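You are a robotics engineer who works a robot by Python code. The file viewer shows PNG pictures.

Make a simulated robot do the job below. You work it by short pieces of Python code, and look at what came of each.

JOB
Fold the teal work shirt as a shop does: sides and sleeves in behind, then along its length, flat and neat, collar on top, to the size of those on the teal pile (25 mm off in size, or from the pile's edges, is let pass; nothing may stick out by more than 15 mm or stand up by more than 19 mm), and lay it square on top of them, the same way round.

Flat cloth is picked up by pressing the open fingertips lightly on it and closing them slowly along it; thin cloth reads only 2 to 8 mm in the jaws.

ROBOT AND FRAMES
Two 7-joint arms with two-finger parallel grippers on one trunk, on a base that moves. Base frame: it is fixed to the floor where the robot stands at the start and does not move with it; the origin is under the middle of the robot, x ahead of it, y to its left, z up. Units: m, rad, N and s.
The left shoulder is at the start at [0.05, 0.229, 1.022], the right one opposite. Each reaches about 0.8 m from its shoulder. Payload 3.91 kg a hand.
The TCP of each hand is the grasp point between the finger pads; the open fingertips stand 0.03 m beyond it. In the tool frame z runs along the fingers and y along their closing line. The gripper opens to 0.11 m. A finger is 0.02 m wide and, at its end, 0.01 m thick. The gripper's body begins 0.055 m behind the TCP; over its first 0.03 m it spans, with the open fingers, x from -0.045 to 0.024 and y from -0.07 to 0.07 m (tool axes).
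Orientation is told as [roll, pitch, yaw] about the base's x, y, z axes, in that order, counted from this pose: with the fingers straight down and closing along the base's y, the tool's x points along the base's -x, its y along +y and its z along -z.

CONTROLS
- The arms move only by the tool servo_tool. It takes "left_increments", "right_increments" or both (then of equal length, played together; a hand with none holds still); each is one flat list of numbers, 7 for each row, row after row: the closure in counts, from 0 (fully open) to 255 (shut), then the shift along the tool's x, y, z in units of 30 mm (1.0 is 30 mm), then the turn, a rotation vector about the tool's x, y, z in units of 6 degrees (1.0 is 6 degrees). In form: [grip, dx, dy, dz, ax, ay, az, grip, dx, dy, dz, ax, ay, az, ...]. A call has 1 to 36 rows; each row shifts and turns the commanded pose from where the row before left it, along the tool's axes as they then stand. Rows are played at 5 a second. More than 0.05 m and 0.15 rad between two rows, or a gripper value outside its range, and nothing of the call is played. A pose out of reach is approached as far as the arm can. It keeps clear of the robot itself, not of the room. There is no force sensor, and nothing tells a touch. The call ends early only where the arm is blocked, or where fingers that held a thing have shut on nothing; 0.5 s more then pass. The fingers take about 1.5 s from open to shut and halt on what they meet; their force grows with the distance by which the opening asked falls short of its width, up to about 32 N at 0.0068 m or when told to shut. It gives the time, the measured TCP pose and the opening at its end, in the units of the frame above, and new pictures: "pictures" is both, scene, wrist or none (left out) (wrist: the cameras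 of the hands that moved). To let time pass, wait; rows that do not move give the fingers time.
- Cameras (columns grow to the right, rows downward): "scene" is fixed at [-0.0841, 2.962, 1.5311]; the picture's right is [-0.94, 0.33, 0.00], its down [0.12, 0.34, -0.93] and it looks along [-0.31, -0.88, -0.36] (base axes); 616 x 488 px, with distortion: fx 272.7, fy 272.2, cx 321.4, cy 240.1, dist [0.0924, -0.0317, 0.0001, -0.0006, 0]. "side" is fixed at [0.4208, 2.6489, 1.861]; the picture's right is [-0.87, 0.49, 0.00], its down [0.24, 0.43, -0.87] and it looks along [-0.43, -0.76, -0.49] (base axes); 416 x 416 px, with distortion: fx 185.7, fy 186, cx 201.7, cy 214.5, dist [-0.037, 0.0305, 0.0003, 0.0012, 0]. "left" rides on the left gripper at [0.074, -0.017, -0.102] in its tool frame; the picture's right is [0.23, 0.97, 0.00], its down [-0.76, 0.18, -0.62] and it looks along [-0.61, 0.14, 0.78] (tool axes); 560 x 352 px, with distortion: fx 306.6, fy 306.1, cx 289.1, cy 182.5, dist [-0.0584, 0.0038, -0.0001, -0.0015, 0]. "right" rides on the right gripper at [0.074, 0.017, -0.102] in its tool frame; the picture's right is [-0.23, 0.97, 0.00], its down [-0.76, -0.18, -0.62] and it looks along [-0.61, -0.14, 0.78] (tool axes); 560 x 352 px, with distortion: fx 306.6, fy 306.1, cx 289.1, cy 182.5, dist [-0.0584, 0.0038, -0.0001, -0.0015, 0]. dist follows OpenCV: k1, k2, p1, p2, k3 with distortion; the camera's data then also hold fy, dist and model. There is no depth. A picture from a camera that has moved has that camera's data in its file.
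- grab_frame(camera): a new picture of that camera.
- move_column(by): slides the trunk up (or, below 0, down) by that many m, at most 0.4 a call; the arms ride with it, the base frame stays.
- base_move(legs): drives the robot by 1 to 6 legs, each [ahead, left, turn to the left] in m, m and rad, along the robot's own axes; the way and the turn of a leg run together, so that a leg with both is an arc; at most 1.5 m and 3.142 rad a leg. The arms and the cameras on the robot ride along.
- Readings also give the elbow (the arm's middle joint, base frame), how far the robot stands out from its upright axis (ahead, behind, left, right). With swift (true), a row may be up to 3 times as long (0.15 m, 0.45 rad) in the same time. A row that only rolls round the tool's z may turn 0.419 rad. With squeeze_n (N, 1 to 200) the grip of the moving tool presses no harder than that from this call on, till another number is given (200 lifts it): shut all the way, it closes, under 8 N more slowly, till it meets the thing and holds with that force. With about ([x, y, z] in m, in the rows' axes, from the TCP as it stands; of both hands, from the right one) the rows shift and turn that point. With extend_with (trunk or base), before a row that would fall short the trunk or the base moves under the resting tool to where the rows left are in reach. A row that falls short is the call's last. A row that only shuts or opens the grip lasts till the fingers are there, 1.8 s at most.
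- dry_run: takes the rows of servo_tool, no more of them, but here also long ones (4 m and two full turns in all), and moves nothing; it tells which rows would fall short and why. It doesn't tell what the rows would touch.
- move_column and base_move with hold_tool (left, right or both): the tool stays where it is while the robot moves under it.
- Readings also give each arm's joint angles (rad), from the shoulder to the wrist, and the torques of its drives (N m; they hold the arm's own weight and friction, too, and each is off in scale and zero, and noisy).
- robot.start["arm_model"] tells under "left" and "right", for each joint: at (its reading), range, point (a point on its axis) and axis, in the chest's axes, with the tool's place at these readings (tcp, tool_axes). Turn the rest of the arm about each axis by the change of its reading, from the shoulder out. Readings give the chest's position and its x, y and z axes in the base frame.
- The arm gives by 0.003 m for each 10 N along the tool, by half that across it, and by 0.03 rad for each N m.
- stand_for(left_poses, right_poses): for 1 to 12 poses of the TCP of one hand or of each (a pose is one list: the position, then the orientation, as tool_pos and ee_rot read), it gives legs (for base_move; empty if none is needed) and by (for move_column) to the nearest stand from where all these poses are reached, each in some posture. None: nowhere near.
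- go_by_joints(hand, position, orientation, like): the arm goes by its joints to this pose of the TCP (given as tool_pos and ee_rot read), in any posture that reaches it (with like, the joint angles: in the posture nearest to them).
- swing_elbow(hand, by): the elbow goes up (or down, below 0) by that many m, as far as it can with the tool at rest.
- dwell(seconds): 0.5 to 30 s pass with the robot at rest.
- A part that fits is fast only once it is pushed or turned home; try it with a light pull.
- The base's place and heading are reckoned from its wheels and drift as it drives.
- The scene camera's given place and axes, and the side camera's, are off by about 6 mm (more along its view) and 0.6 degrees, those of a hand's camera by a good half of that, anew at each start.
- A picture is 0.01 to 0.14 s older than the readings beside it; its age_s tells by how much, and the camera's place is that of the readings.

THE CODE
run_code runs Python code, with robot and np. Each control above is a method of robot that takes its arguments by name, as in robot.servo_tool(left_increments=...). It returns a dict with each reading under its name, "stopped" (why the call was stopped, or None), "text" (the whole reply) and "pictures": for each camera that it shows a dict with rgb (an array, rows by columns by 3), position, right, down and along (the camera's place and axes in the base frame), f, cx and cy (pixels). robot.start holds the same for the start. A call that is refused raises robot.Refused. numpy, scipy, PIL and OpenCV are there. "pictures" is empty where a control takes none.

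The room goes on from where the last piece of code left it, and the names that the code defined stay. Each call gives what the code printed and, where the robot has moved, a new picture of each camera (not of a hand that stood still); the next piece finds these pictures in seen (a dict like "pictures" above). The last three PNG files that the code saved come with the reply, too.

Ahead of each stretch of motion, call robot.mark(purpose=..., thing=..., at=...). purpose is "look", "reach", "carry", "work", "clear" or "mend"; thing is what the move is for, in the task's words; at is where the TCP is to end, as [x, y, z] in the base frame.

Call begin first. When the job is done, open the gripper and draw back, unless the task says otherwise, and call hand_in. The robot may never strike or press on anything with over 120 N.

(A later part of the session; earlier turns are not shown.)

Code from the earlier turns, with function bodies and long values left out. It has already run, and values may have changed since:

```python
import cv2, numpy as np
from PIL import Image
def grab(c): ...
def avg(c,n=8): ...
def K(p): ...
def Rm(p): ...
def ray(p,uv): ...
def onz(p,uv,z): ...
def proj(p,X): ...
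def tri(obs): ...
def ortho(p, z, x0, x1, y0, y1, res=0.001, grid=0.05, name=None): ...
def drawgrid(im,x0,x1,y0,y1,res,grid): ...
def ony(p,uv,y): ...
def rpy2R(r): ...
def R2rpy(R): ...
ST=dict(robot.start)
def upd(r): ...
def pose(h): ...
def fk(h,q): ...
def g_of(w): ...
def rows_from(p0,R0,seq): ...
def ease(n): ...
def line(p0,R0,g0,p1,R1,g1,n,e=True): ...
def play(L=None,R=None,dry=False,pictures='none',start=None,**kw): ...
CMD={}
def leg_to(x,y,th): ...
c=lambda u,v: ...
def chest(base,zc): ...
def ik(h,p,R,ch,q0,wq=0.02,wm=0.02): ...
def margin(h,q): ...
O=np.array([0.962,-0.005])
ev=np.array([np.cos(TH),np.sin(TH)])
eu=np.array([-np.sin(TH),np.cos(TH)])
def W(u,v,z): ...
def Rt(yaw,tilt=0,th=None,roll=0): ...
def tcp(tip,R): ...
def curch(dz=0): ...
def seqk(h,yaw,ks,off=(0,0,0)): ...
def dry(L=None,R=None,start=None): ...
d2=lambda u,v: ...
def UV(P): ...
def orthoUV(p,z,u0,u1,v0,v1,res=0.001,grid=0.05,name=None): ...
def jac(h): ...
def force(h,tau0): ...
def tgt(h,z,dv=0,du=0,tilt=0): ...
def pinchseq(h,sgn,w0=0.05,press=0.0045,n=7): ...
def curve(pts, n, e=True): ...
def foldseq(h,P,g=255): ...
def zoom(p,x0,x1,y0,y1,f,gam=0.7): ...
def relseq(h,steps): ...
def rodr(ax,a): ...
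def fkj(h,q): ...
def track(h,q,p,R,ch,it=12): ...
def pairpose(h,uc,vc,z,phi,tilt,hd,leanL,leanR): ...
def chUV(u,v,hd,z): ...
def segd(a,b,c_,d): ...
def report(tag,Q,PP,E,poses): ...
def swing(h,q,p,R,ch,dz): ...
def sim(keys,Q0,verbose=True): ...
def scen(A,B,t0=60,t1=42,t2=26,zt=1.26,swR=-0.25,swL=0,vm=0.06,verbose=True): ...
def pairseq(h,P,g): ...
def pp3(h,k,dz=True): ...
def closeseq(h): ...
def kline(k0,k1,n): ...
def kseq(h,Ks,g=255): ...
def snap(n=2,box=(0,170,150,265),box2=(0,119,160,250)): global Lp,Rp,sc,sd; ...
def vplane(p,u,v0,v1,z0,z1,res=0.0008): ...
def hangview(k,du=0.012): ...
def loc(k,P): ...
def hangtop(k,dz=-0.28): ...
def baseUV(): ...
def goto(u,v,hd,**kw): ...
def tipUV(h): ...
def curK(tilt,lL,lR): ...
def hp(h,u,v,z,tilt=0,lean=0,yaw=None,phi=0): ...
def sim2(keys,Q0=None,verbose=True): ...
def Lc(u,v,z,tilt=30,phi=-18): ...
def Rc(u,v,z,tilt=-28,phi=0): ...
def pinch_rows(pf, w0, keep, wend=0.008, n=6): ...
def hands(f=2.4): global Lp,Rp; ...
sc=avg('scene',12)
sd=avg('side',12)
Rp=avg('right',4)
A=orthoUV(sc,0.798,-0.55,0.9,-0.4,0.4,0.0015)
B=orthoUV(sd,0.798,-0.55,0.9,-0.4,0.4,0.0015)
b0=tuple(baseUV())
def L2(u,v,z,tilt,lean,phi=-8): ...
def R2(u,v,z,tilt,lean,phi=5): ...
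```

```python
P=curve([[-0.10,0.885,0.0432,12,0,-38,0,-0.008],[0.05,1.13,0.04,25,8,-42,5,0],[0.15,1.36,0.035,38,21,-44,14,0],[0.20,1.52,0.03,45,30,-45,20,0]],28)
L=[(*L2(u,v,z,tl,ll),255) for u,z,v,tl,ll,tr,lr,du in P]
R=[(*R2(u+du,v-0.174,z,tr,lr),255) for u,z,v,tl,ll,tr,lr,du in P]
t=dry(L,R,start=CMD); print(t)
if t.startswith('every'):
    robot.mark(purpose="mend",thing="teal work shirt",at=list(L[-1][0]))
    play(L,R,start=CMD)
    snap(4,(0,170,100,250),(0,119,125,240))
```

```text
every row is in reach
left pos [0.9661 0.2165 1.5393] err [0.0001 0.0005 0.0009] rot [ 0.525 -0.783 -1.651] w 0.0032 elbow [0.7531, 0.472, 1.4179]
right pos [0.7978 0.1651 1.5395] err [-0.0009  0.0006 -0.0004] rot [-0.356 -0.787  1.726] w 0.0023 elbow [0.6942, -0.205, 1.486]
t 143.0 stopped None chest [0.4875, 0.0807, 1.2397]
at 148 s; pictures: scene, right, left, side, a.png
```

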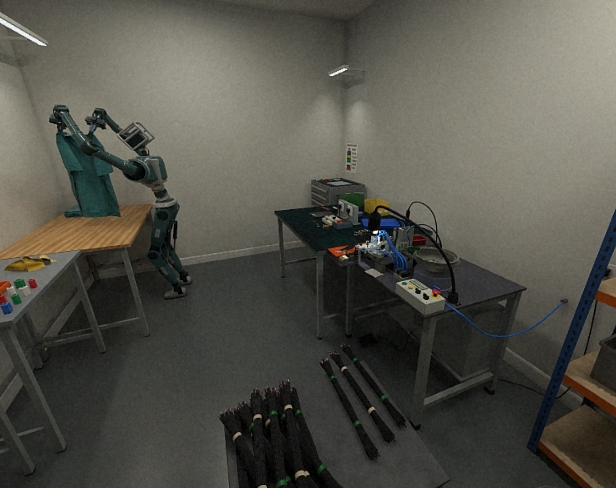

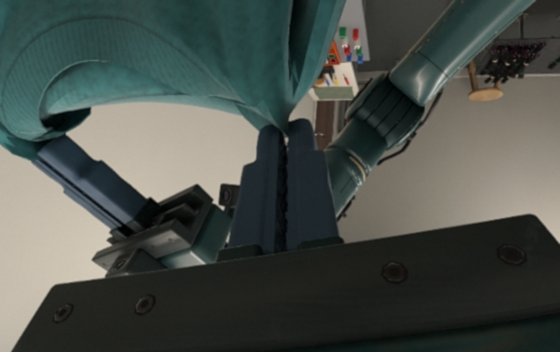

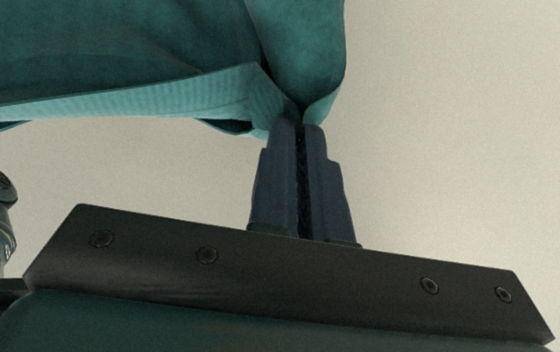

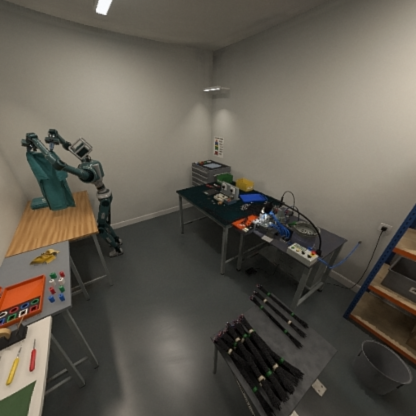

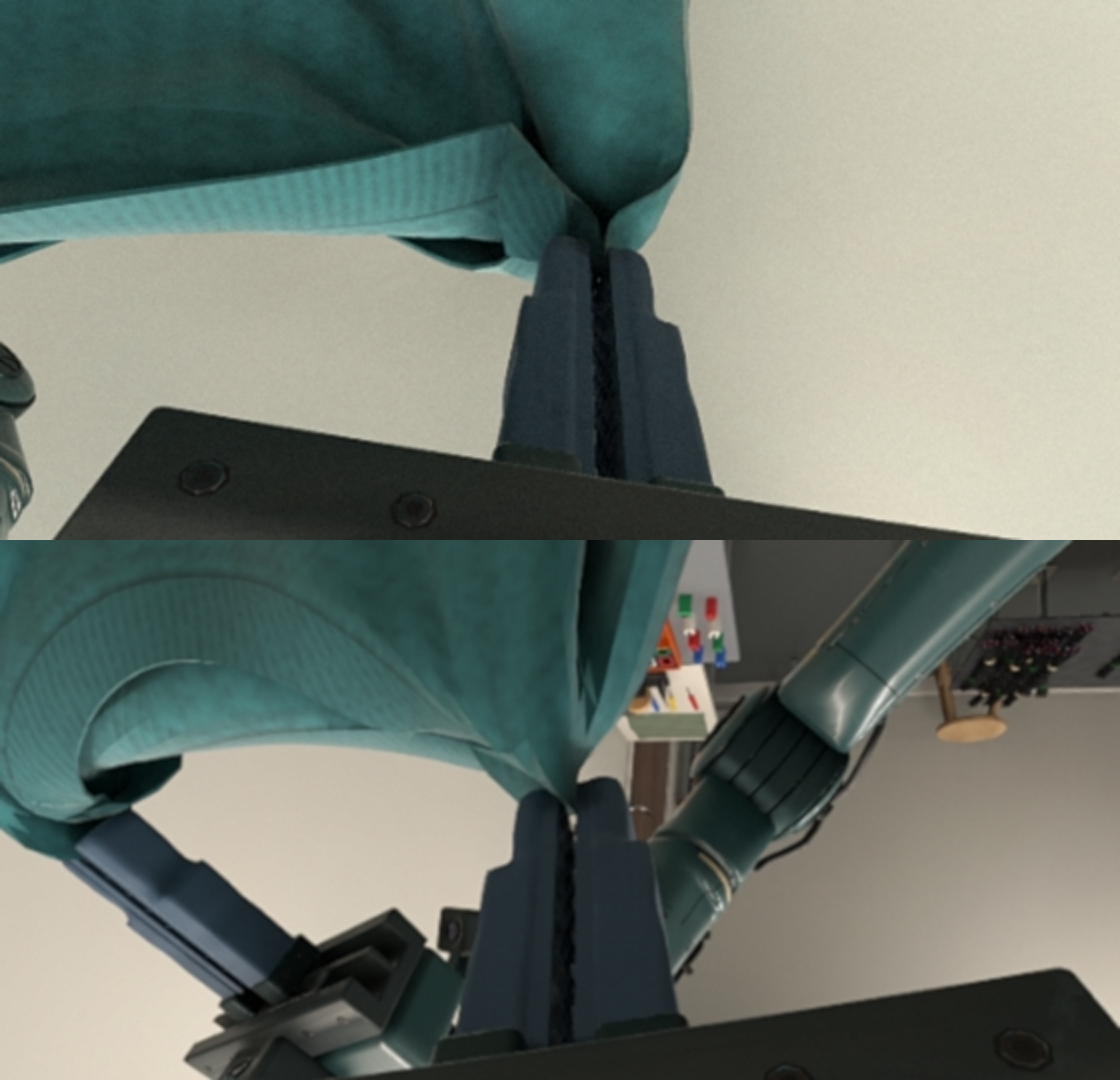

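```python
sc=avg('scene',12); sd=avg('side',12)
Image.fromarray(np.hstack([zoom(sc,40,140,95,235,7,0.7),zoom(sd,10,90,122,220,10,0.7)])).save('a.png')
def orthoVZ(p,u,v0,v1,z0,z1,res=0.001):
    zs=np.arange(z1,z0,-res); vs=np.arange(v1,v0,-res)
    Z,V=np.meshgrid(zs,vs,indexing='ij')
    XY=O+u*eu+V.reshape(-1,1)*ev
    uv=proj(p,np.c_[XY,Z.reshape(-1)]).astype(np.float32)
    im=cv2.remap(p['rgb'],uv[:,0].reshape(Z.shape),uv[:,1].reshape(Z.shape),cv2.INTER_CUBIC)
    im=(255*(im/255.)**0.7).astype(np.uint8).copy()
    for v in np.arange(np.ceil(v0/0.1)*0.1,v1,0.1):
        x=int((v1-v)/res); im[::4,x:x+1]=(255,255,0); cv2.putText(im,'%.1f'%v,(x+2,12),0,0.4,(255,255,0))
    for z in np.arange(np.ceil(z0/0.1)*0.1,z1,0.1):
        y=int((z1-z)/res); im[y:y+1,::4]=(255,255,0); cv2.putText(im,'%.1f'%z,(2,y-2),0,0.4,(255,255,0))
    return im
Image.fromarray(np.hstack([orthoVZ(sc,0.2,-0.35,0.25,0.72,1.6),orthoVZ(sd,0.2,-0.35,0.25,0.72,1.6)])).save('b.png')
```

```text
at 148 s; pictures: a.png, b.png
```

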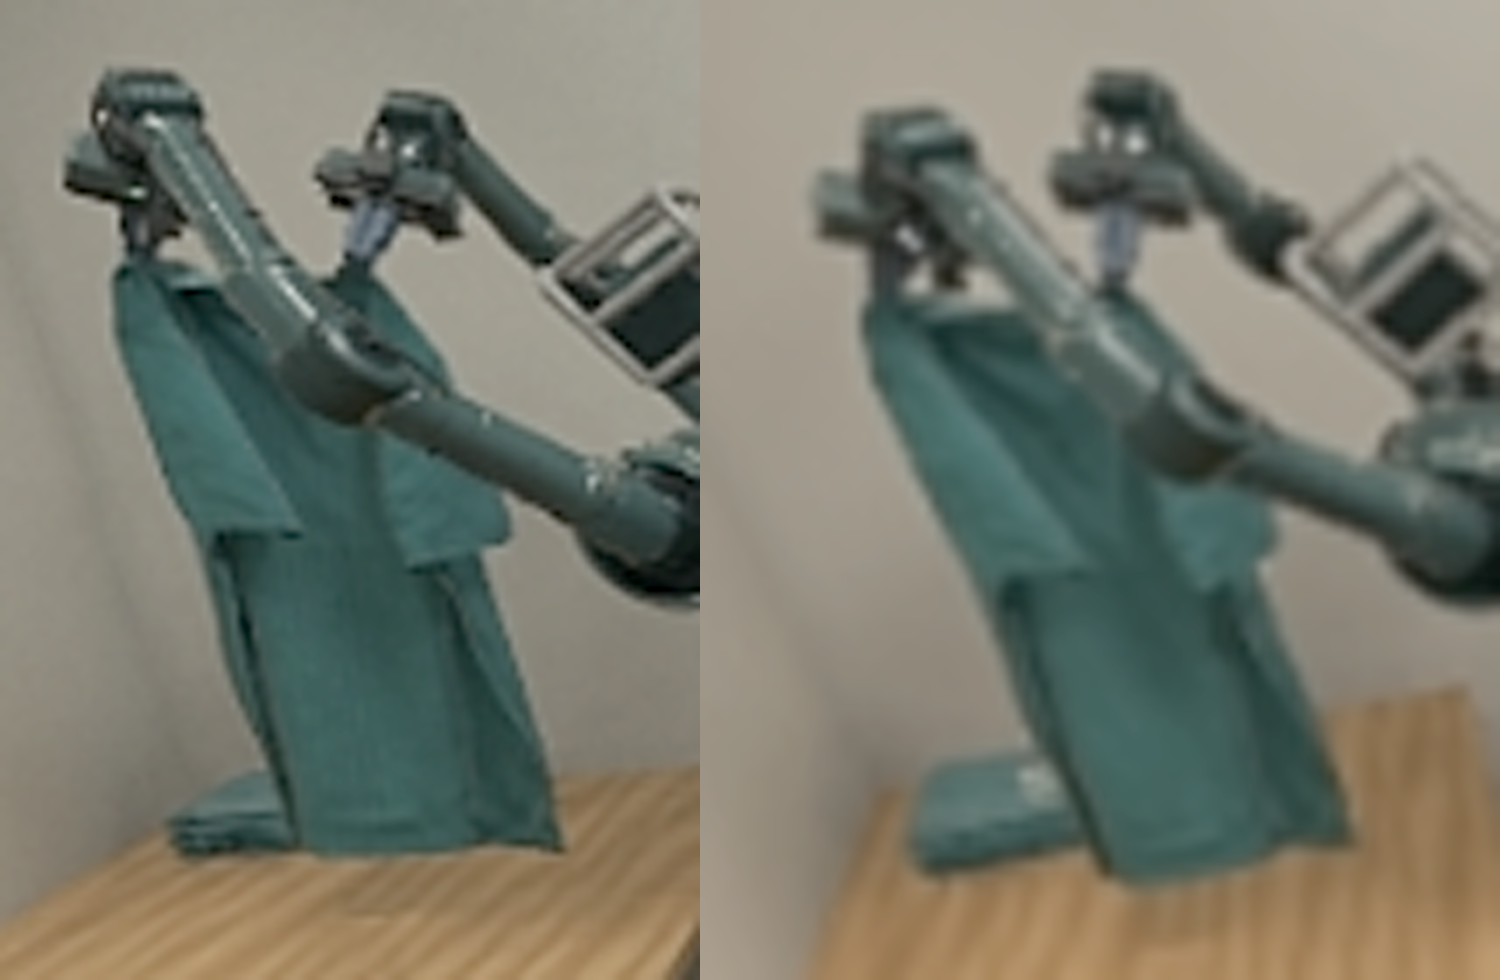

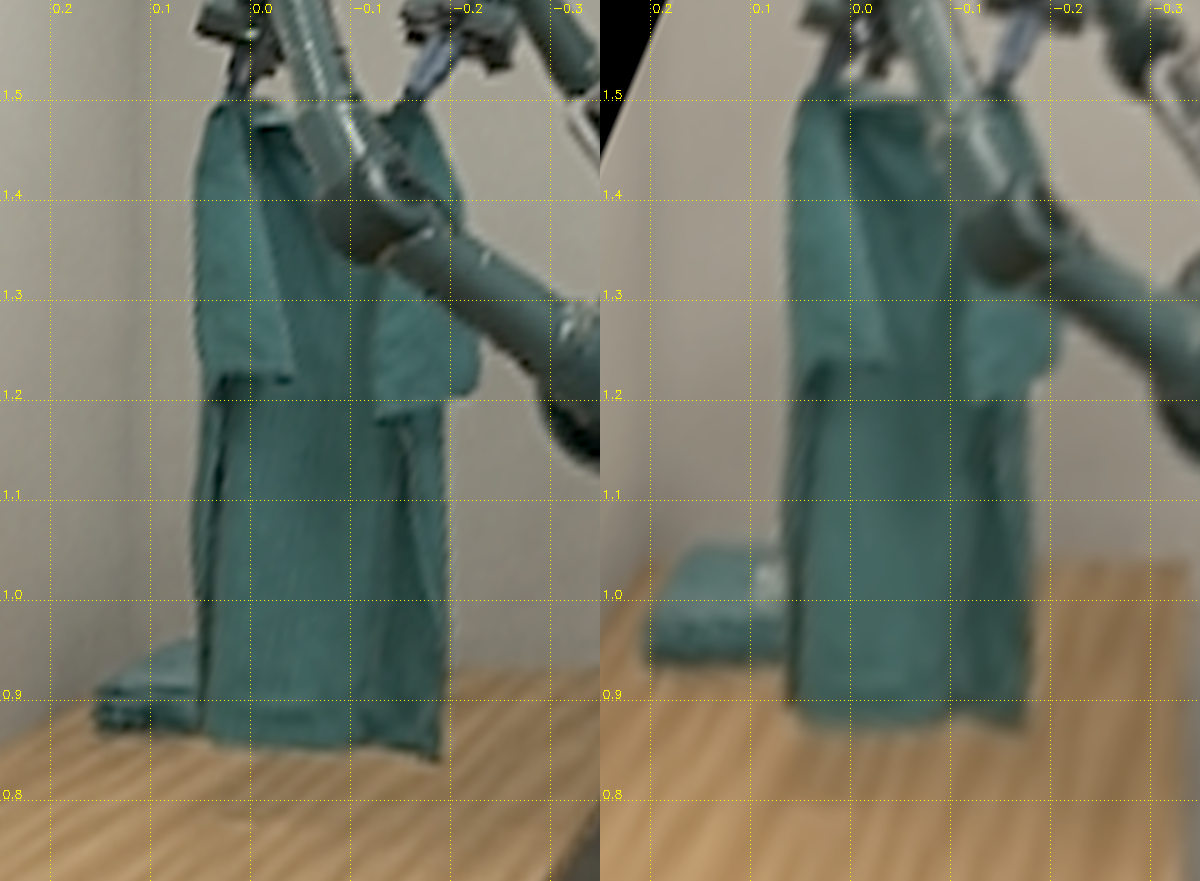

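```python
b1=(0.52,-0.43,-5,1.24); b2=(0.19,-0.44,-8,1.24)
keys=[('ride',None,None,b1),
      ('lay0',L2(0.58,0.065,1.44,40,26,-5),R2(0.58,-0.109,1.44,-45,16),b1),
      ('lay1',L2(0.32,0.065,1.24,25,14),R2(0.32,-0.109,1.24,-42,5),b1),
      ('hold',L2(0.32,0.065,1.24,25,14),R2(0.32,-0.109,1.24,-42,5),b2),
      ('lay2',L2(0.0,0.065,0.87,12,0),R2(-0.01,-0.109,0.87,-38,0),b2)]
Q=sim2(keys)
robot.mark(purpose="mend",thing="teal work shirt",at=list(L2(0.645,0.065,1.52,45,30)[0]))
goto(0.52,-0.43,-5)
print(tipUV('left'),tipUV('right'),ST['left_grip_width'],ST['right_grip_width'])
sc=avg('scene',8); sd=avg('side',8)
Image.fromarray(np.hstack([zoom(sc,10,120,85,245,6,0.7),zoom(sd,0,88,115,243,7.5,0.7)])).save('a.png')
Image.fromarray(np.hstack([orthoVZ(sc,0.645,-0.3,0.3,0.72,1.6),orthoVZ(sd,0.645,-0.3,0.3,0.72,1.6)])).save('b.png')
```

```text
ride err 0.000 0.000 L [ 2.36  0.71 -1.32  1.21  2.07 -1.55 -0.51] R [ 2.47  0.16 -1.25  1.23  2.31 -1.32 -0.21] m 0.46 0.49 Relb [ 0.24 -0.22  1.49] d 0.17
lay0 err 0.000 0.000 L [ 2.24  0.68 -1.36  1.41  2.05 -1.42 -0.45] R [ 2.35  0.41 -1.3   1.63  2.28 -1.19 -0.11] m 0.59 0.58 Relb [ 0.16 -0.21  1.45] d 0.17
lay1 err 0.000 0.000 L [ 2.01 -0.03 -1.57  1.1   1.93 -1.26 -0.4 ] R [ 1.86  1.26 -1.33  2.06  2.39 -1.4  -0.76] m 0.37 0.45 Relb [-0.01 -0.32  1.28] d 0.17
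hold err 0.000 0.000 L [ 2.02  0.98 -1.54  1.72  2.01 -1.44 -0.71] R [ 2.02  0.2  -1.48  1.81  2.06 -0.9  -0.13] m 0.56 0.60 Relb [-0.12 -0.15  1.37] d 0.17
lay2 err 0.000 0.000 L [ 1.37 -0.2  -1.84  0.73  1.74 -1.1  -0.68] R [ 1.29  1.04 -1.88  1.88  1.97 -0.77 -1.31] m 0.20 0.64 Relb [-0.32 -0.29  1.19] d 0.18
base [ 0.2712 -0.4496 -7.9629  1.24  ] stopped in leg 1: the robot was blocked (the scanner: something stands in the base's way); the commanded pose is now the measured one t 154.0
[0.3729 0.0461 1.5201] [ 0.3669 -0.1289  1.5199] 0.0032 0.0023
at 155 s; pictures: scene, right, left, side, a.png, b.png
```

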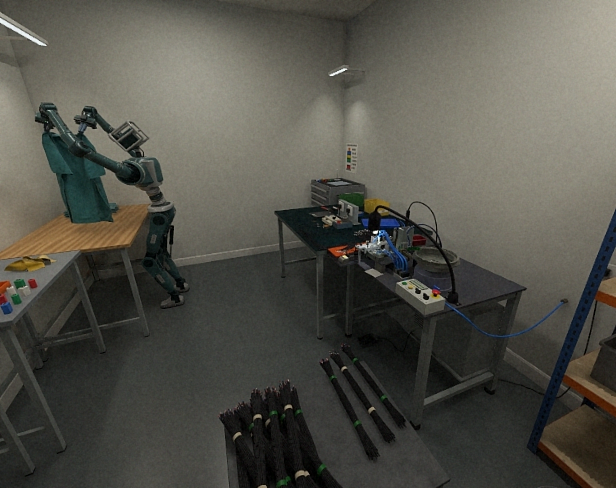

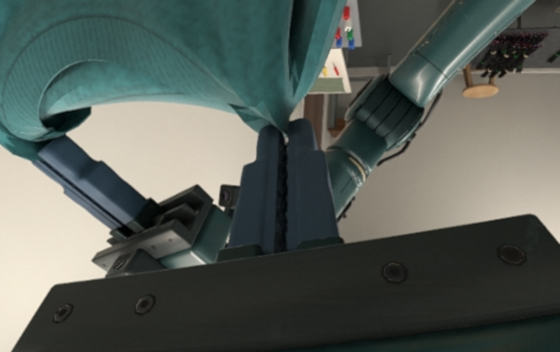

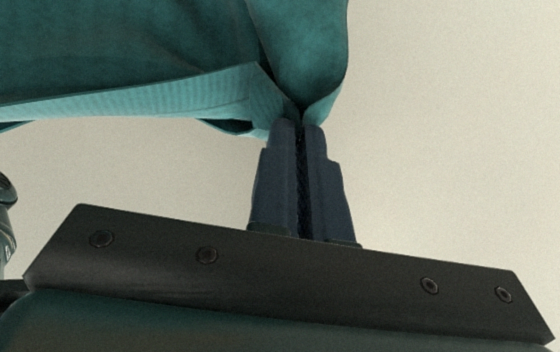

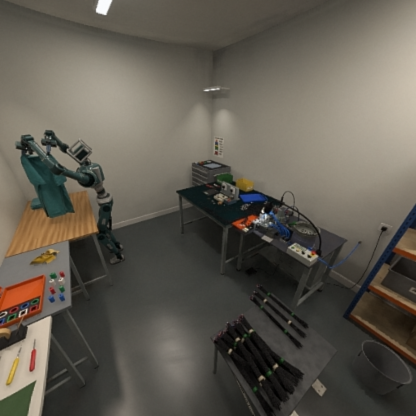

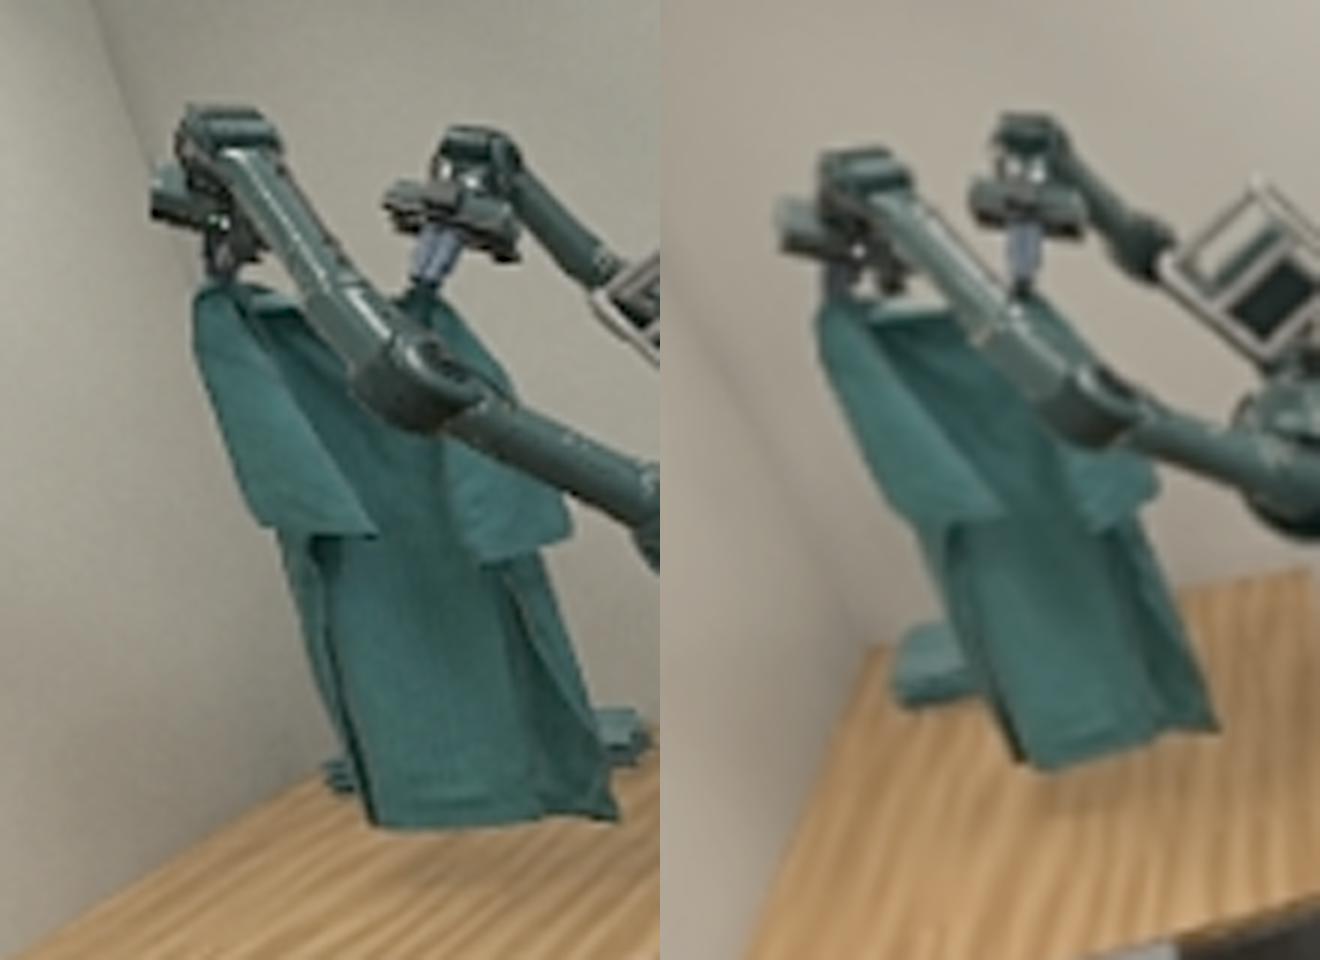

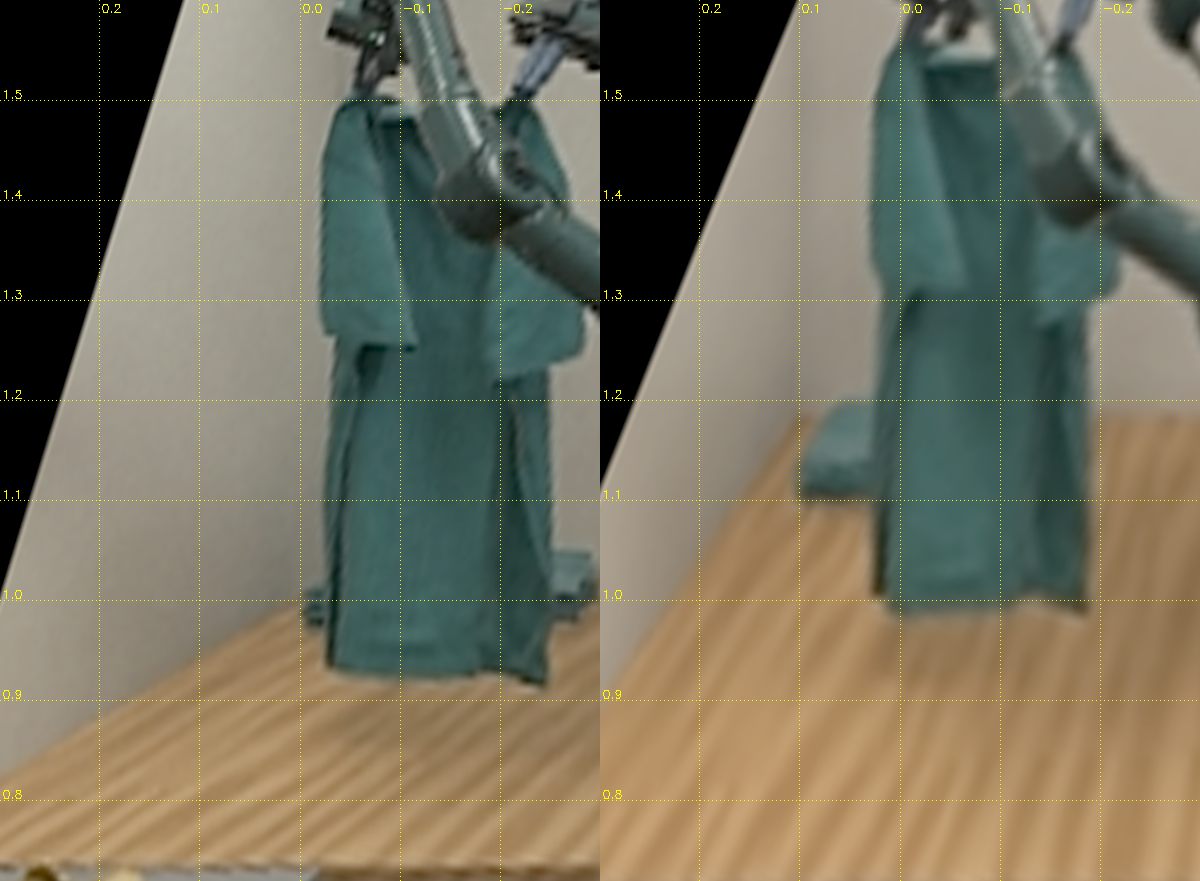

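```python
goto(0.52,-0.468,-6)
print(tipUV('left'),tipUV('right'),ST['left_grip_width'],ST['right_grip_width'])
sc=avg('scene',8); sd=avg('side',8)
Image.fromarray(np.hstack([zoom(sc,10,120,85,245,6,0.7),zoom(sd,0,88,115,243,7.5,0.7)])).save('a.png')
u=tipUV('left')[0]
Image.fromarray(np.hstack([orthoVZ(sc,u,-0.3,0.3,0.72,1.6),orthoVZ(sd,u,-0.3,0.3,0.72,1.6)])).save('b.png')
```

```text
base [ 0.5242 -0.4648 -5.9881  1.2399] None t 158.1
[0.6427 0.0264 1.5201] [ 0.6309 -0.148   1.5198] 0.0032 0.0023
at 163 s; pictures: scene, right, left, side, a.png, b.png
```

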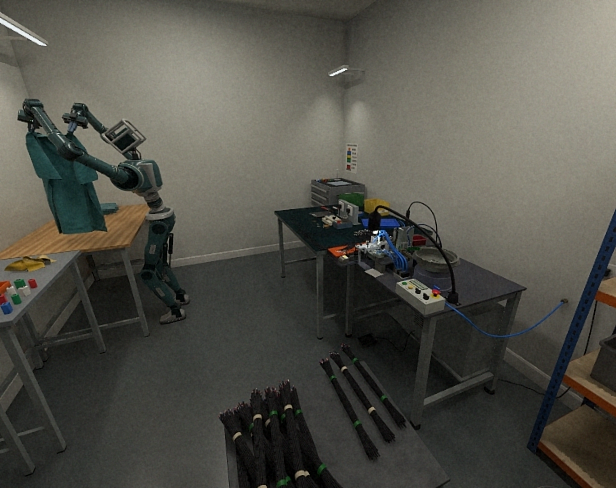

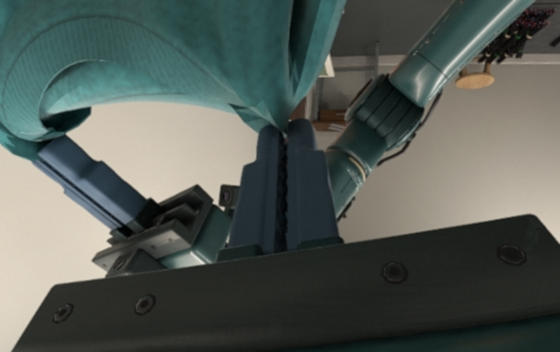

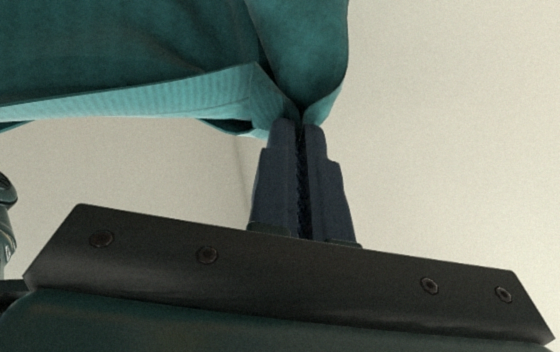

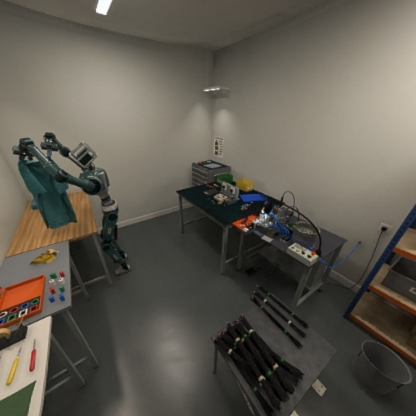

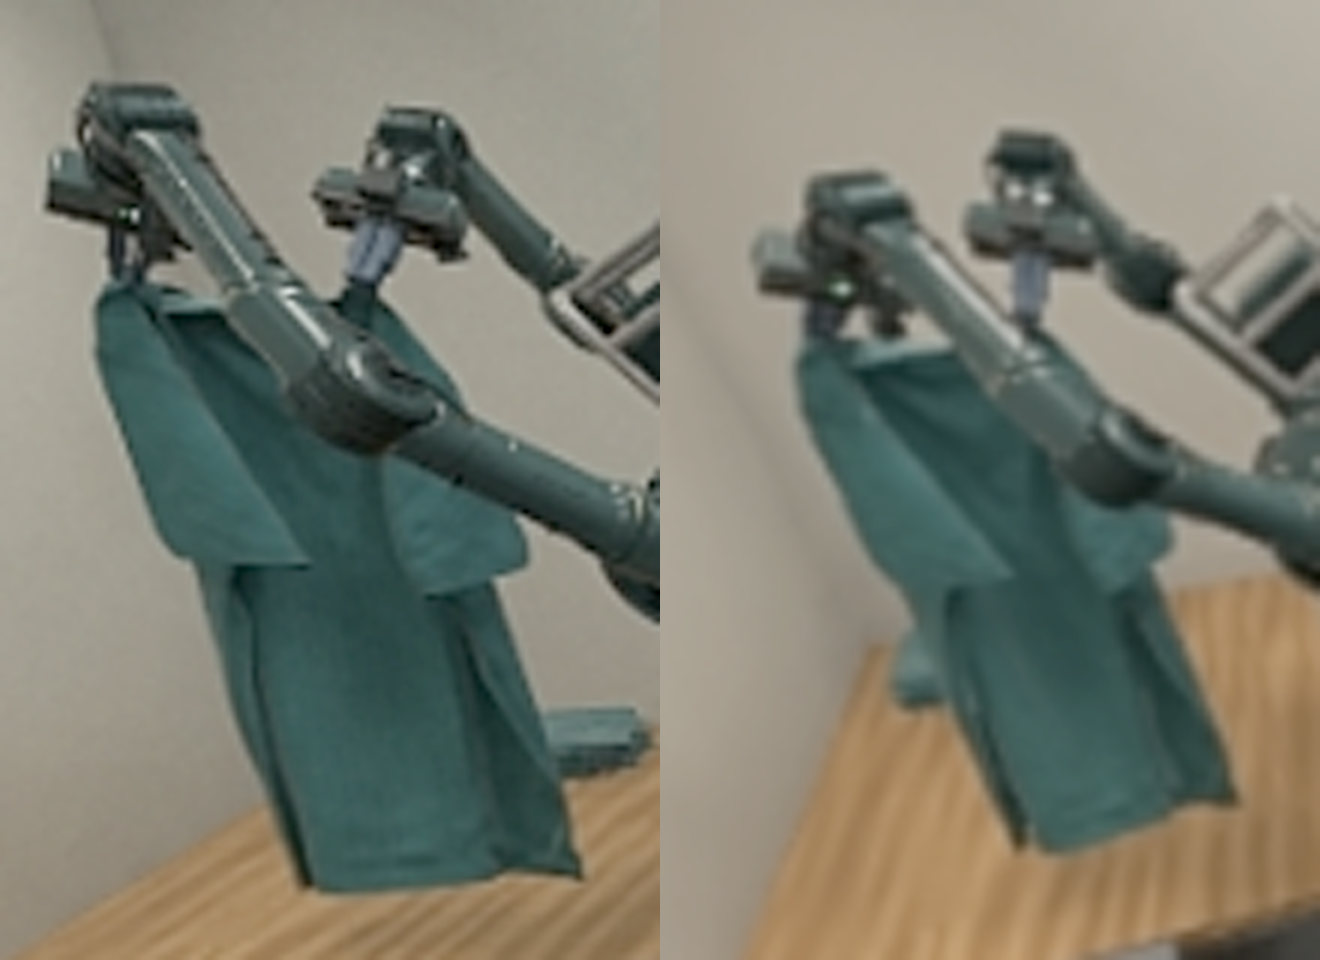

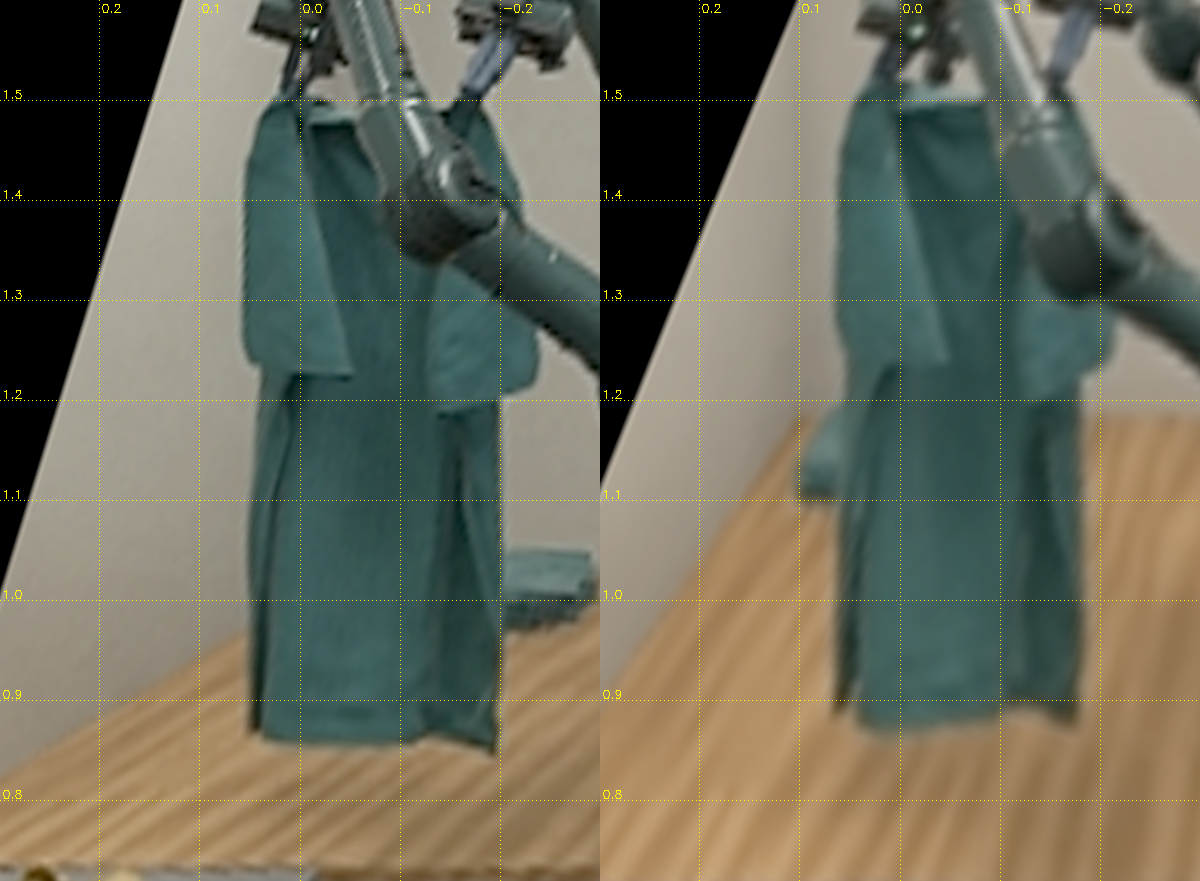

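```python
sc=avg('scene',30); sd=avg('side',30)
def enh(p,x0,x1,y0,y1,f,lo=25,hi=110):
    g=p['rgb'][y0:y1,x0:x1,1].astype(np.float32)
    g=cv2.resize(g,None,fx=f,fy=f,interpolation=cv2.INTER_CUBIC)
    return np.clip((g-lo)/(hi-lo)*255,0,255).astype(np.uint8)
A=enh(sc,45,115,195,240,16,25,90); B=enh(sd,36,86,200,235,22,40,120)
w=min(A.shape[1],B.shape[1])
Image.fromarray(np.vstack([A[:,:w],B[:,:w]])).save('a.png')
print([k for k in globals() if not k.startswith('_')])
```

```text
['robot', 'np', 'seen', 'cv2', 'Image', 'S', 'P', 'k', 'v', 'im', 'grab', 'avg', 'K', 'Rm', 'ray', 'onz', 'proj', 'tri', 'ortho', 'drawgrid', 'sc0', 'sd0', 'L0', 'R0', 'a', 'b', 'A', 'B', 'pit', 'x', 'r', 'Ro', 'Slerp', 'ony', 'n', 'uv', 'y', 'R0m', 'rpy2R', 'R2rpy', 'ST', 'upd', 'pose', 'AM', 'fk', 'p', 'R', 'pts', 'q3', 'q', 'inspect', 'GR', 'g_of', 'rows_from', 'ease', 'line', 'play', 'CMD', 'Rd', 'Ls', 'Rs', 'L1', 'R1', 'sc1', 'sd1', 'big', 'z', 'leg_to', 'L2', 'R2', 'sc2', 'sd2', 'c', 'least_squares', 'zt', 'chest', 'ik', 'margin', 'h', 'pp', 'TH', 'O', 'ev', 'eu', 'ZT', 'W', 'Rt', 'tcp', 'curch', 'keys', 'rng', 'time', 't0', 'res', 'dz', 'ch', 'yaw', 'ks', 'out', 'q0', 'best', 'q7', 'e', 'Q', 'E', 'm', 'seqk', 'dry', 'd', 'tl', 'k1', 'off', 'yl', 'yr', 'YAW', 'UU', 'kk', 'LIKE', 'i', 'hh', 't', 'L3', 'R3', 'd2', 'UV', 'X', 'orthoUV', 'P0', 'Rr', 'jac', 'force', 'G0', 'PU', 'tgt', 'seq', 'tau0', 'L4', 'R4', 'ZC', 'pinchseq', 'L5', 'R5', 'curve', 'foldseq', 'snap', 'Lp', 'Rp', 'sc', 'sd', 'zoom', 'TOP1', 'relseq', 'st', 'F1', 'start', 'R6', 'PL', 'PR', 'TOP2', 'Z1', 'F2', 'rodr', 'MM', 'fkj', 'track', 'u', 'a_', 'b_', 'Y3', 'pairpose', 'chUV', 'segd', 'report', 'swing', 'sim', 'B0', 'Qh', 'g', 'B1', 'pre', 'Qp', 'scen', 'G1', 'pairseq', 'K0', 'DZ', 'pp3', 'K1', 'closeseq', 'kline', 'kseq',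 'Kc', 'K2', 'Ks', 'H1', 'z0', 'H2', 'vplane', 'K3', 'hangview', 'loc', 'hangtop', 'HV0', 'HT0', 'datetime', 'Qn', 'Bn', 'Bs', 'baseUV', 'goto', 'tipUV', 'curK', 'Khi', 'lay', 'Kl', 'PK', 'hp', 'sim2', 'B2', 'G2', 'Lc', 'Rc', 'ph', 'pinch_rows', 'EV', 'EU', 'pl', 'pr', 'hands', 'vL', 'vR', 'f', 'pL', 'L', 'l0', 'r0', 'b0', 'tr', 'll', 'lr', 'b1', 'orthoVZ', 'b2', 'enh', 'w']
at 163 s; pictures: a.png
```

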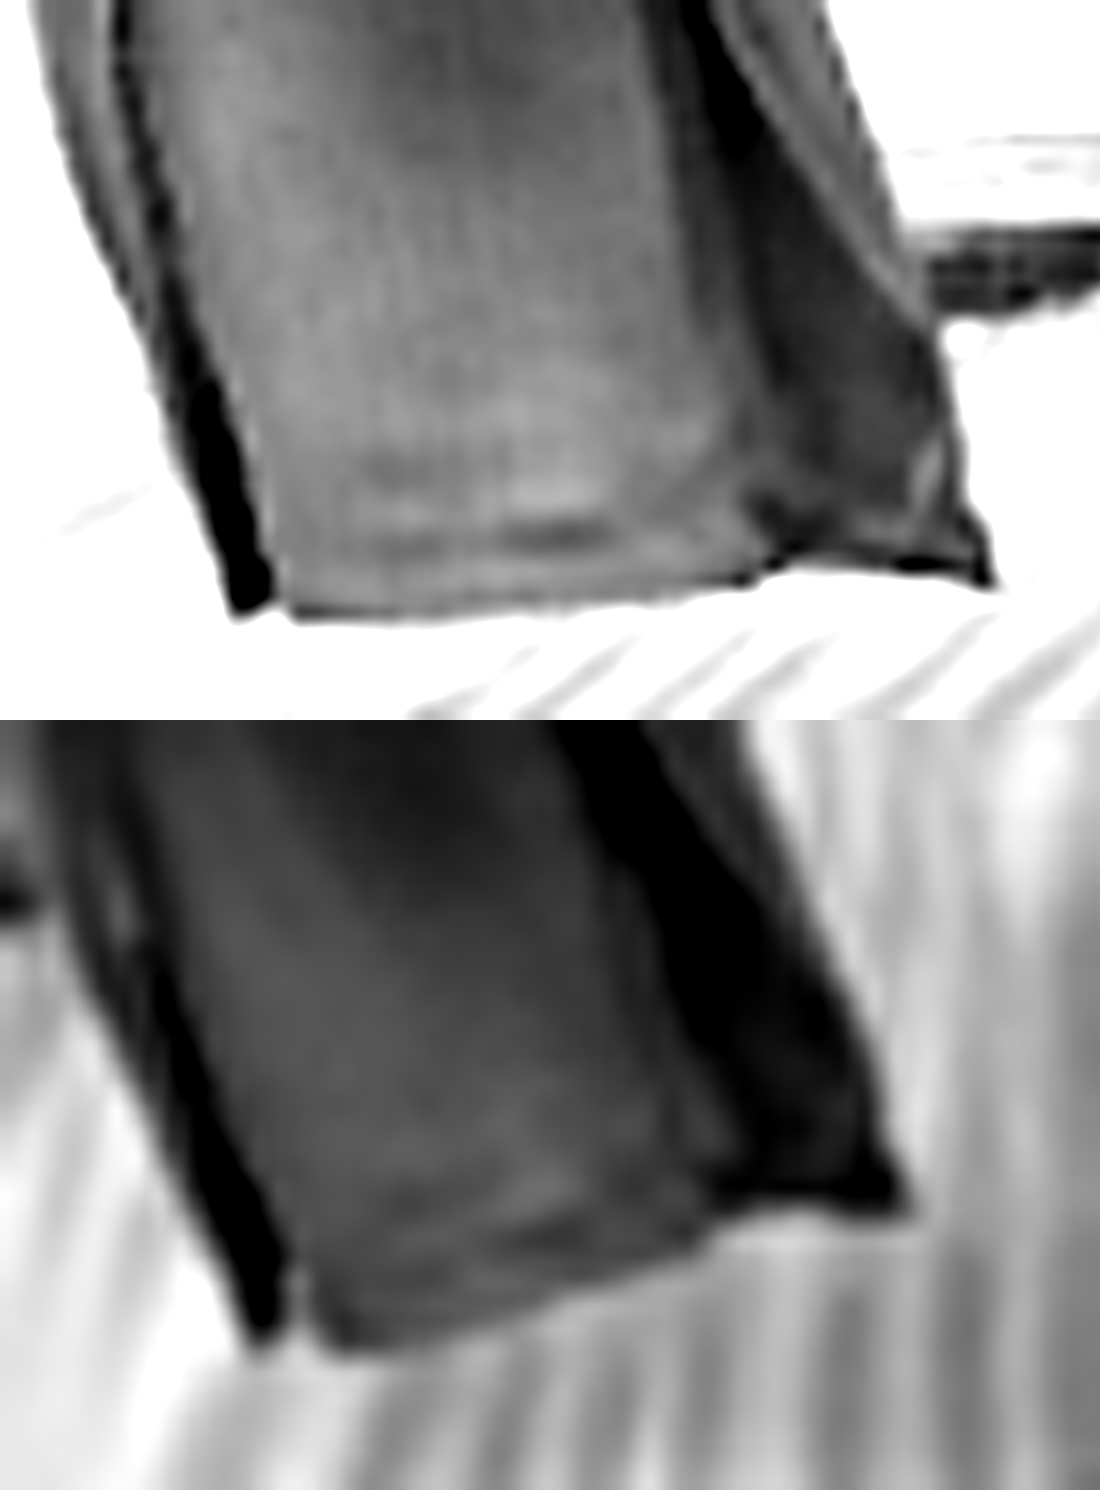

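```python
P=curve([[0.6427,1.52,0.0264,45,30,-45,20,-0.012,-4.2,8.8],[0.63,1.475,0.04,43,28,-45,18,-0.008,-5,8],[0.56,1.42,0.047,38,24,-45,15,-0.003,-6,7],[0.43,1.325,0.047,31,18,-44,10,0,-7,6],[0.325,1.235,0.047,25,14,-42,5,0,-8,5]],20)
L=[(*L2(u,v,z,tl,ll,pl),255) for u,z,v,tl,ll,tr,lr,du,pl,pr in P]
R=[(*R2(u+du,v-0.1745,z,tr,lr,pr),255) for u,z,v,tl,ll,tr,lr,du,pl,pr in P]
t=dry(L,R,start=CMD); print(t)
if t.startswith('every'):
    robot.mark(purpose="mend",thing="teal work shirt",at=list(L[-1][0]))
    play(L,R,start=CMD)
    sc=avg('scene',8); sd=avg('side',8)
    Image.fromarray(np.vstack([zoom(sc,25,145,150,255,9,0.7),zoom(sd,15,105,170,240,12,0.7)])).save('a.png')
    A=orthoUV(sc,0.802,0.1,0.85,-0.33,0.27,0.0012); B=orthoUV(sd,0.802,0.1,0.85,-0.33,0.27,0.0012)
    Image.fromarray(np.hstack([A,B])).save('b.png')
```

```text
every row is in reach
left pos [0.9828 0.3354 1.2608] err [ 0.0003  0.0003 -0.0006] rot [ 0.246 -0.438 -1.651] w 0.0032 elbow [0.8071, 0.6779, 1.364]
right pos [0.8151 0.2913 1.2565] err [ 0.0001 -0.     -0.0007] rot [-0.086 -0.737  1.715] w 0.0023 elbow [0.6199, -0.0289, 1.2759]
t 167.4 stopped None chest [0.4657, 0.4894, 1.24]
at 169 s; pictures: scene, right, left, side, a.png, b.png
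```

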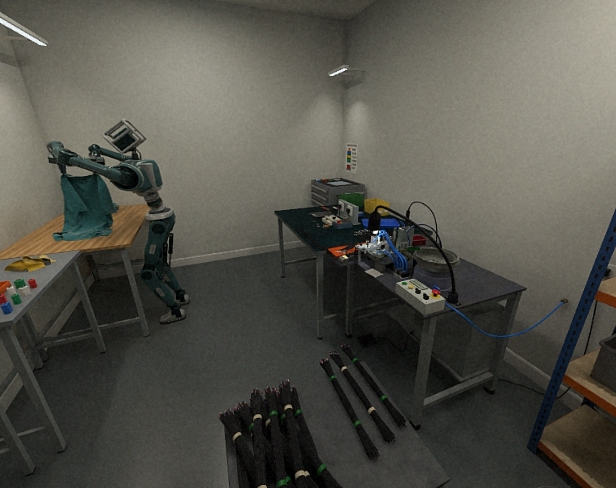

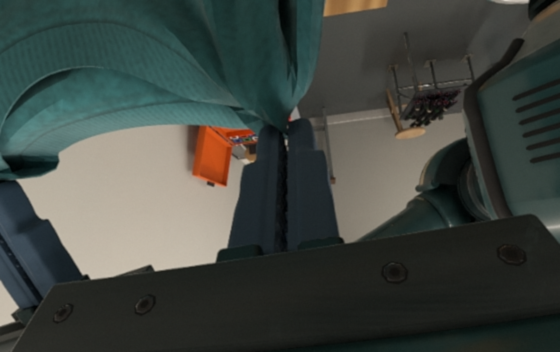

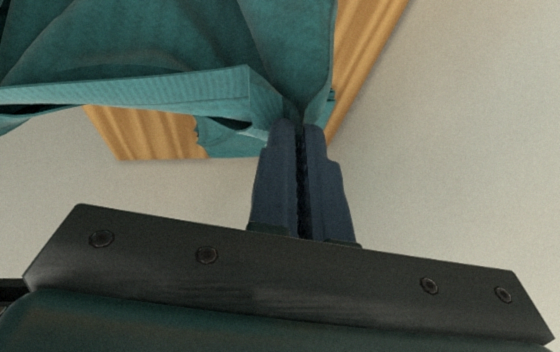

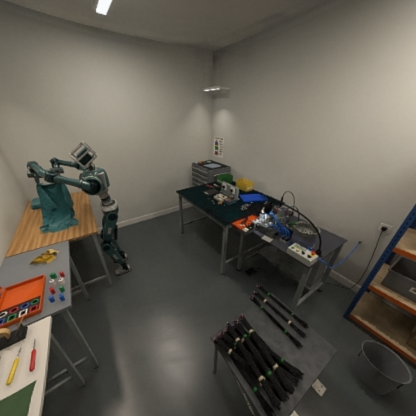

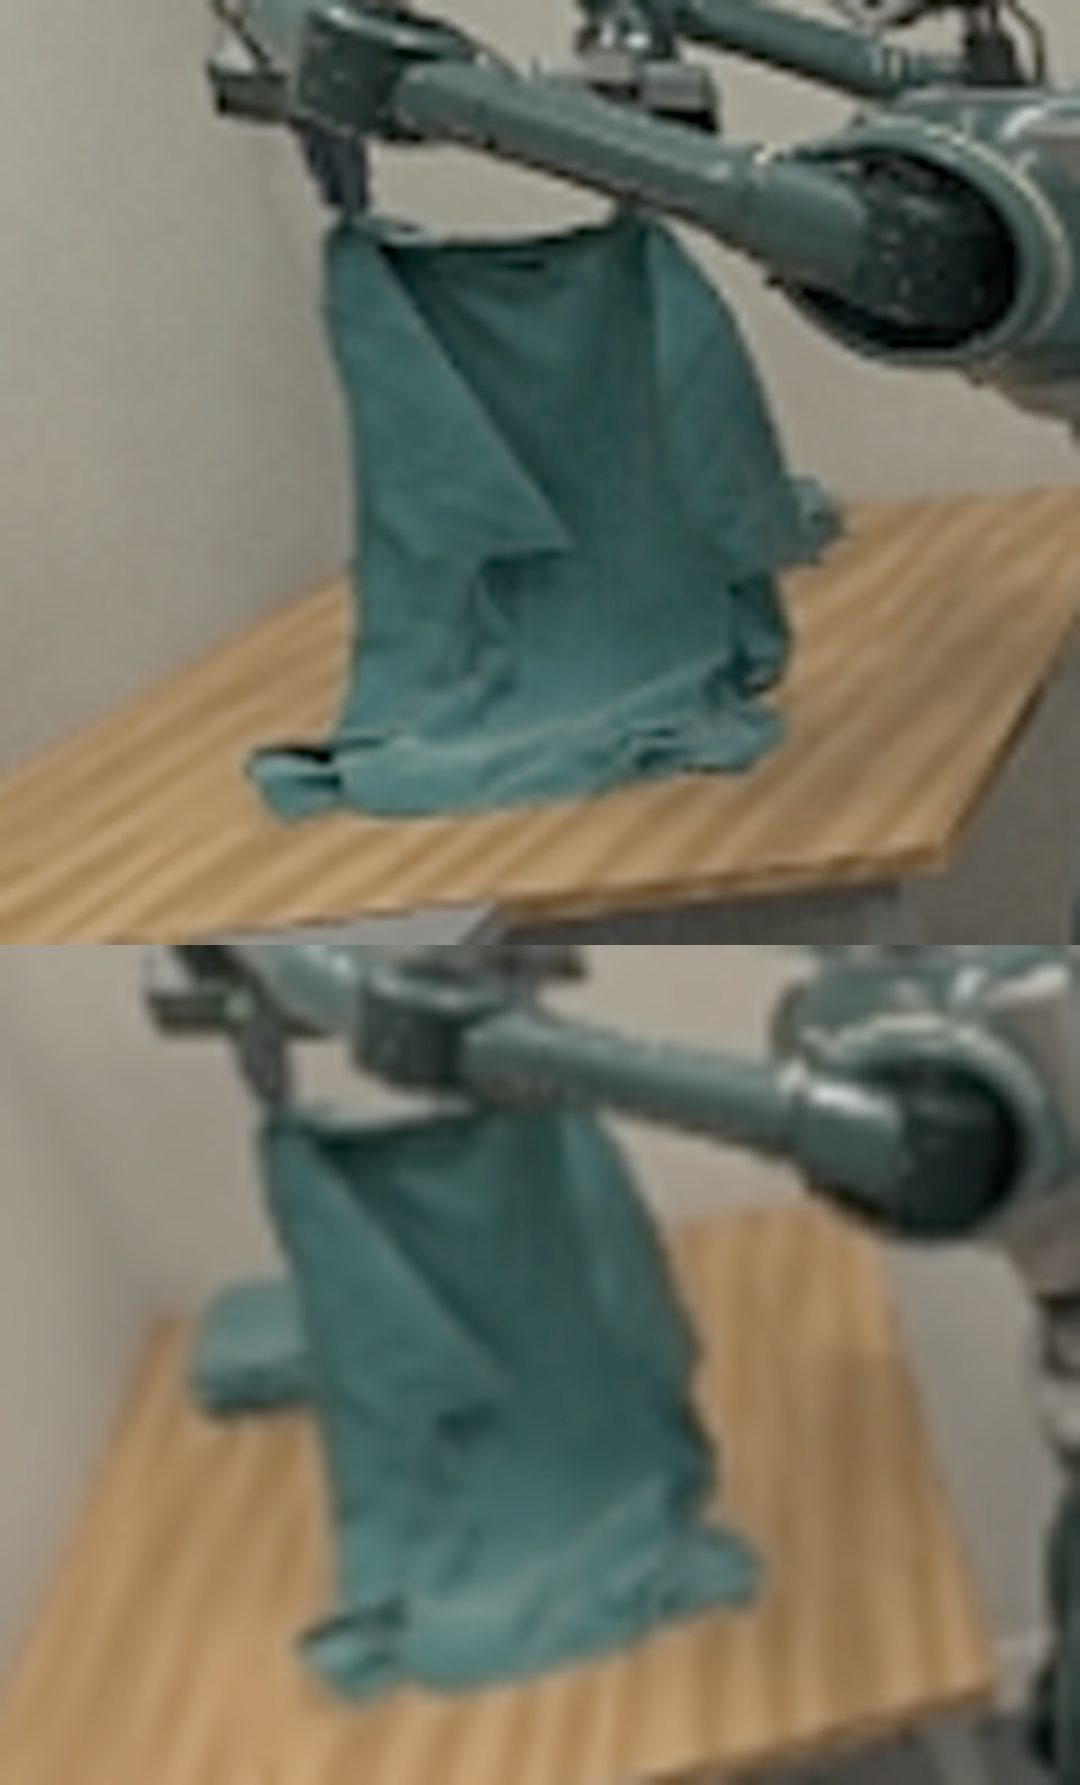

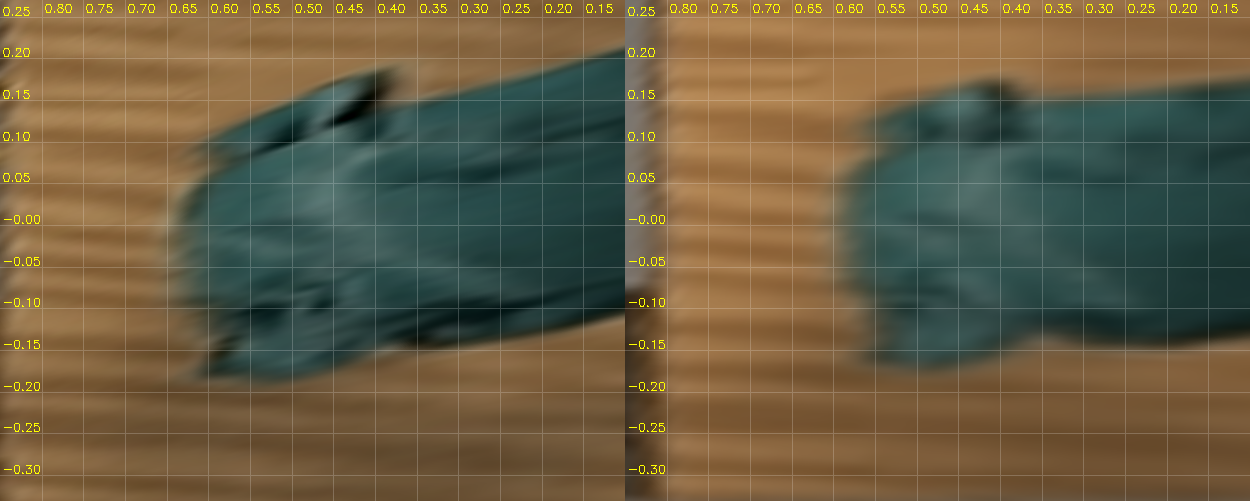

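```python
L=line(*CMD['left'],255,*L2(0.315,0.047,1.36,36,22,-8),255,7)
R=line(*CMD['right'],255,*R2(0.315,-0.1275,1.36,-44,12,5),255,7)
t=dry(L,R,start=CMD); print(t)
def look2():
    global sc,sd
    sc=avg('scene',8); sd=avg('side',8)
    Image.fromarray(np.vstack([zoom(sc,25,145,150,255,9,0.7),zoom(sd,15,105,170,240,12,0.7)])).save('a.png')
    A=orthoUV(sc,0.802,0.0,0.75,-0.33,0.27,0.0012); B=orthoUV(sd,0.802,0.0,0.75,-0.33,0.27,0.0012)
    Image.fromarray(np.hstack([A,B])).save('b.png')
if t.startswith('every'):
    play(L,R,start=CMD); look2()
```

```text
every row is in reach
left pos [0.9792 0.3295 1.3824] err [-0.0003  0.     -0.0001] rot [ 0.38  -0.626 -1.646] w 0.0032 elbow [0.7861, 0.6801, 1.406]
right pos [0.8125 0.2805 1.3808] err [ 0.0004  0.0001 -0.0003] rot [-0.211 -0.77   1.723] w 0.0023 elbow [0.6329, -0.0149, 1.3169]
t 170.5 stopped None chest [0.4657, 0.4893, 1.2403]
at 172 s; pictures: scene, right, left, side, a.png, b.png
```

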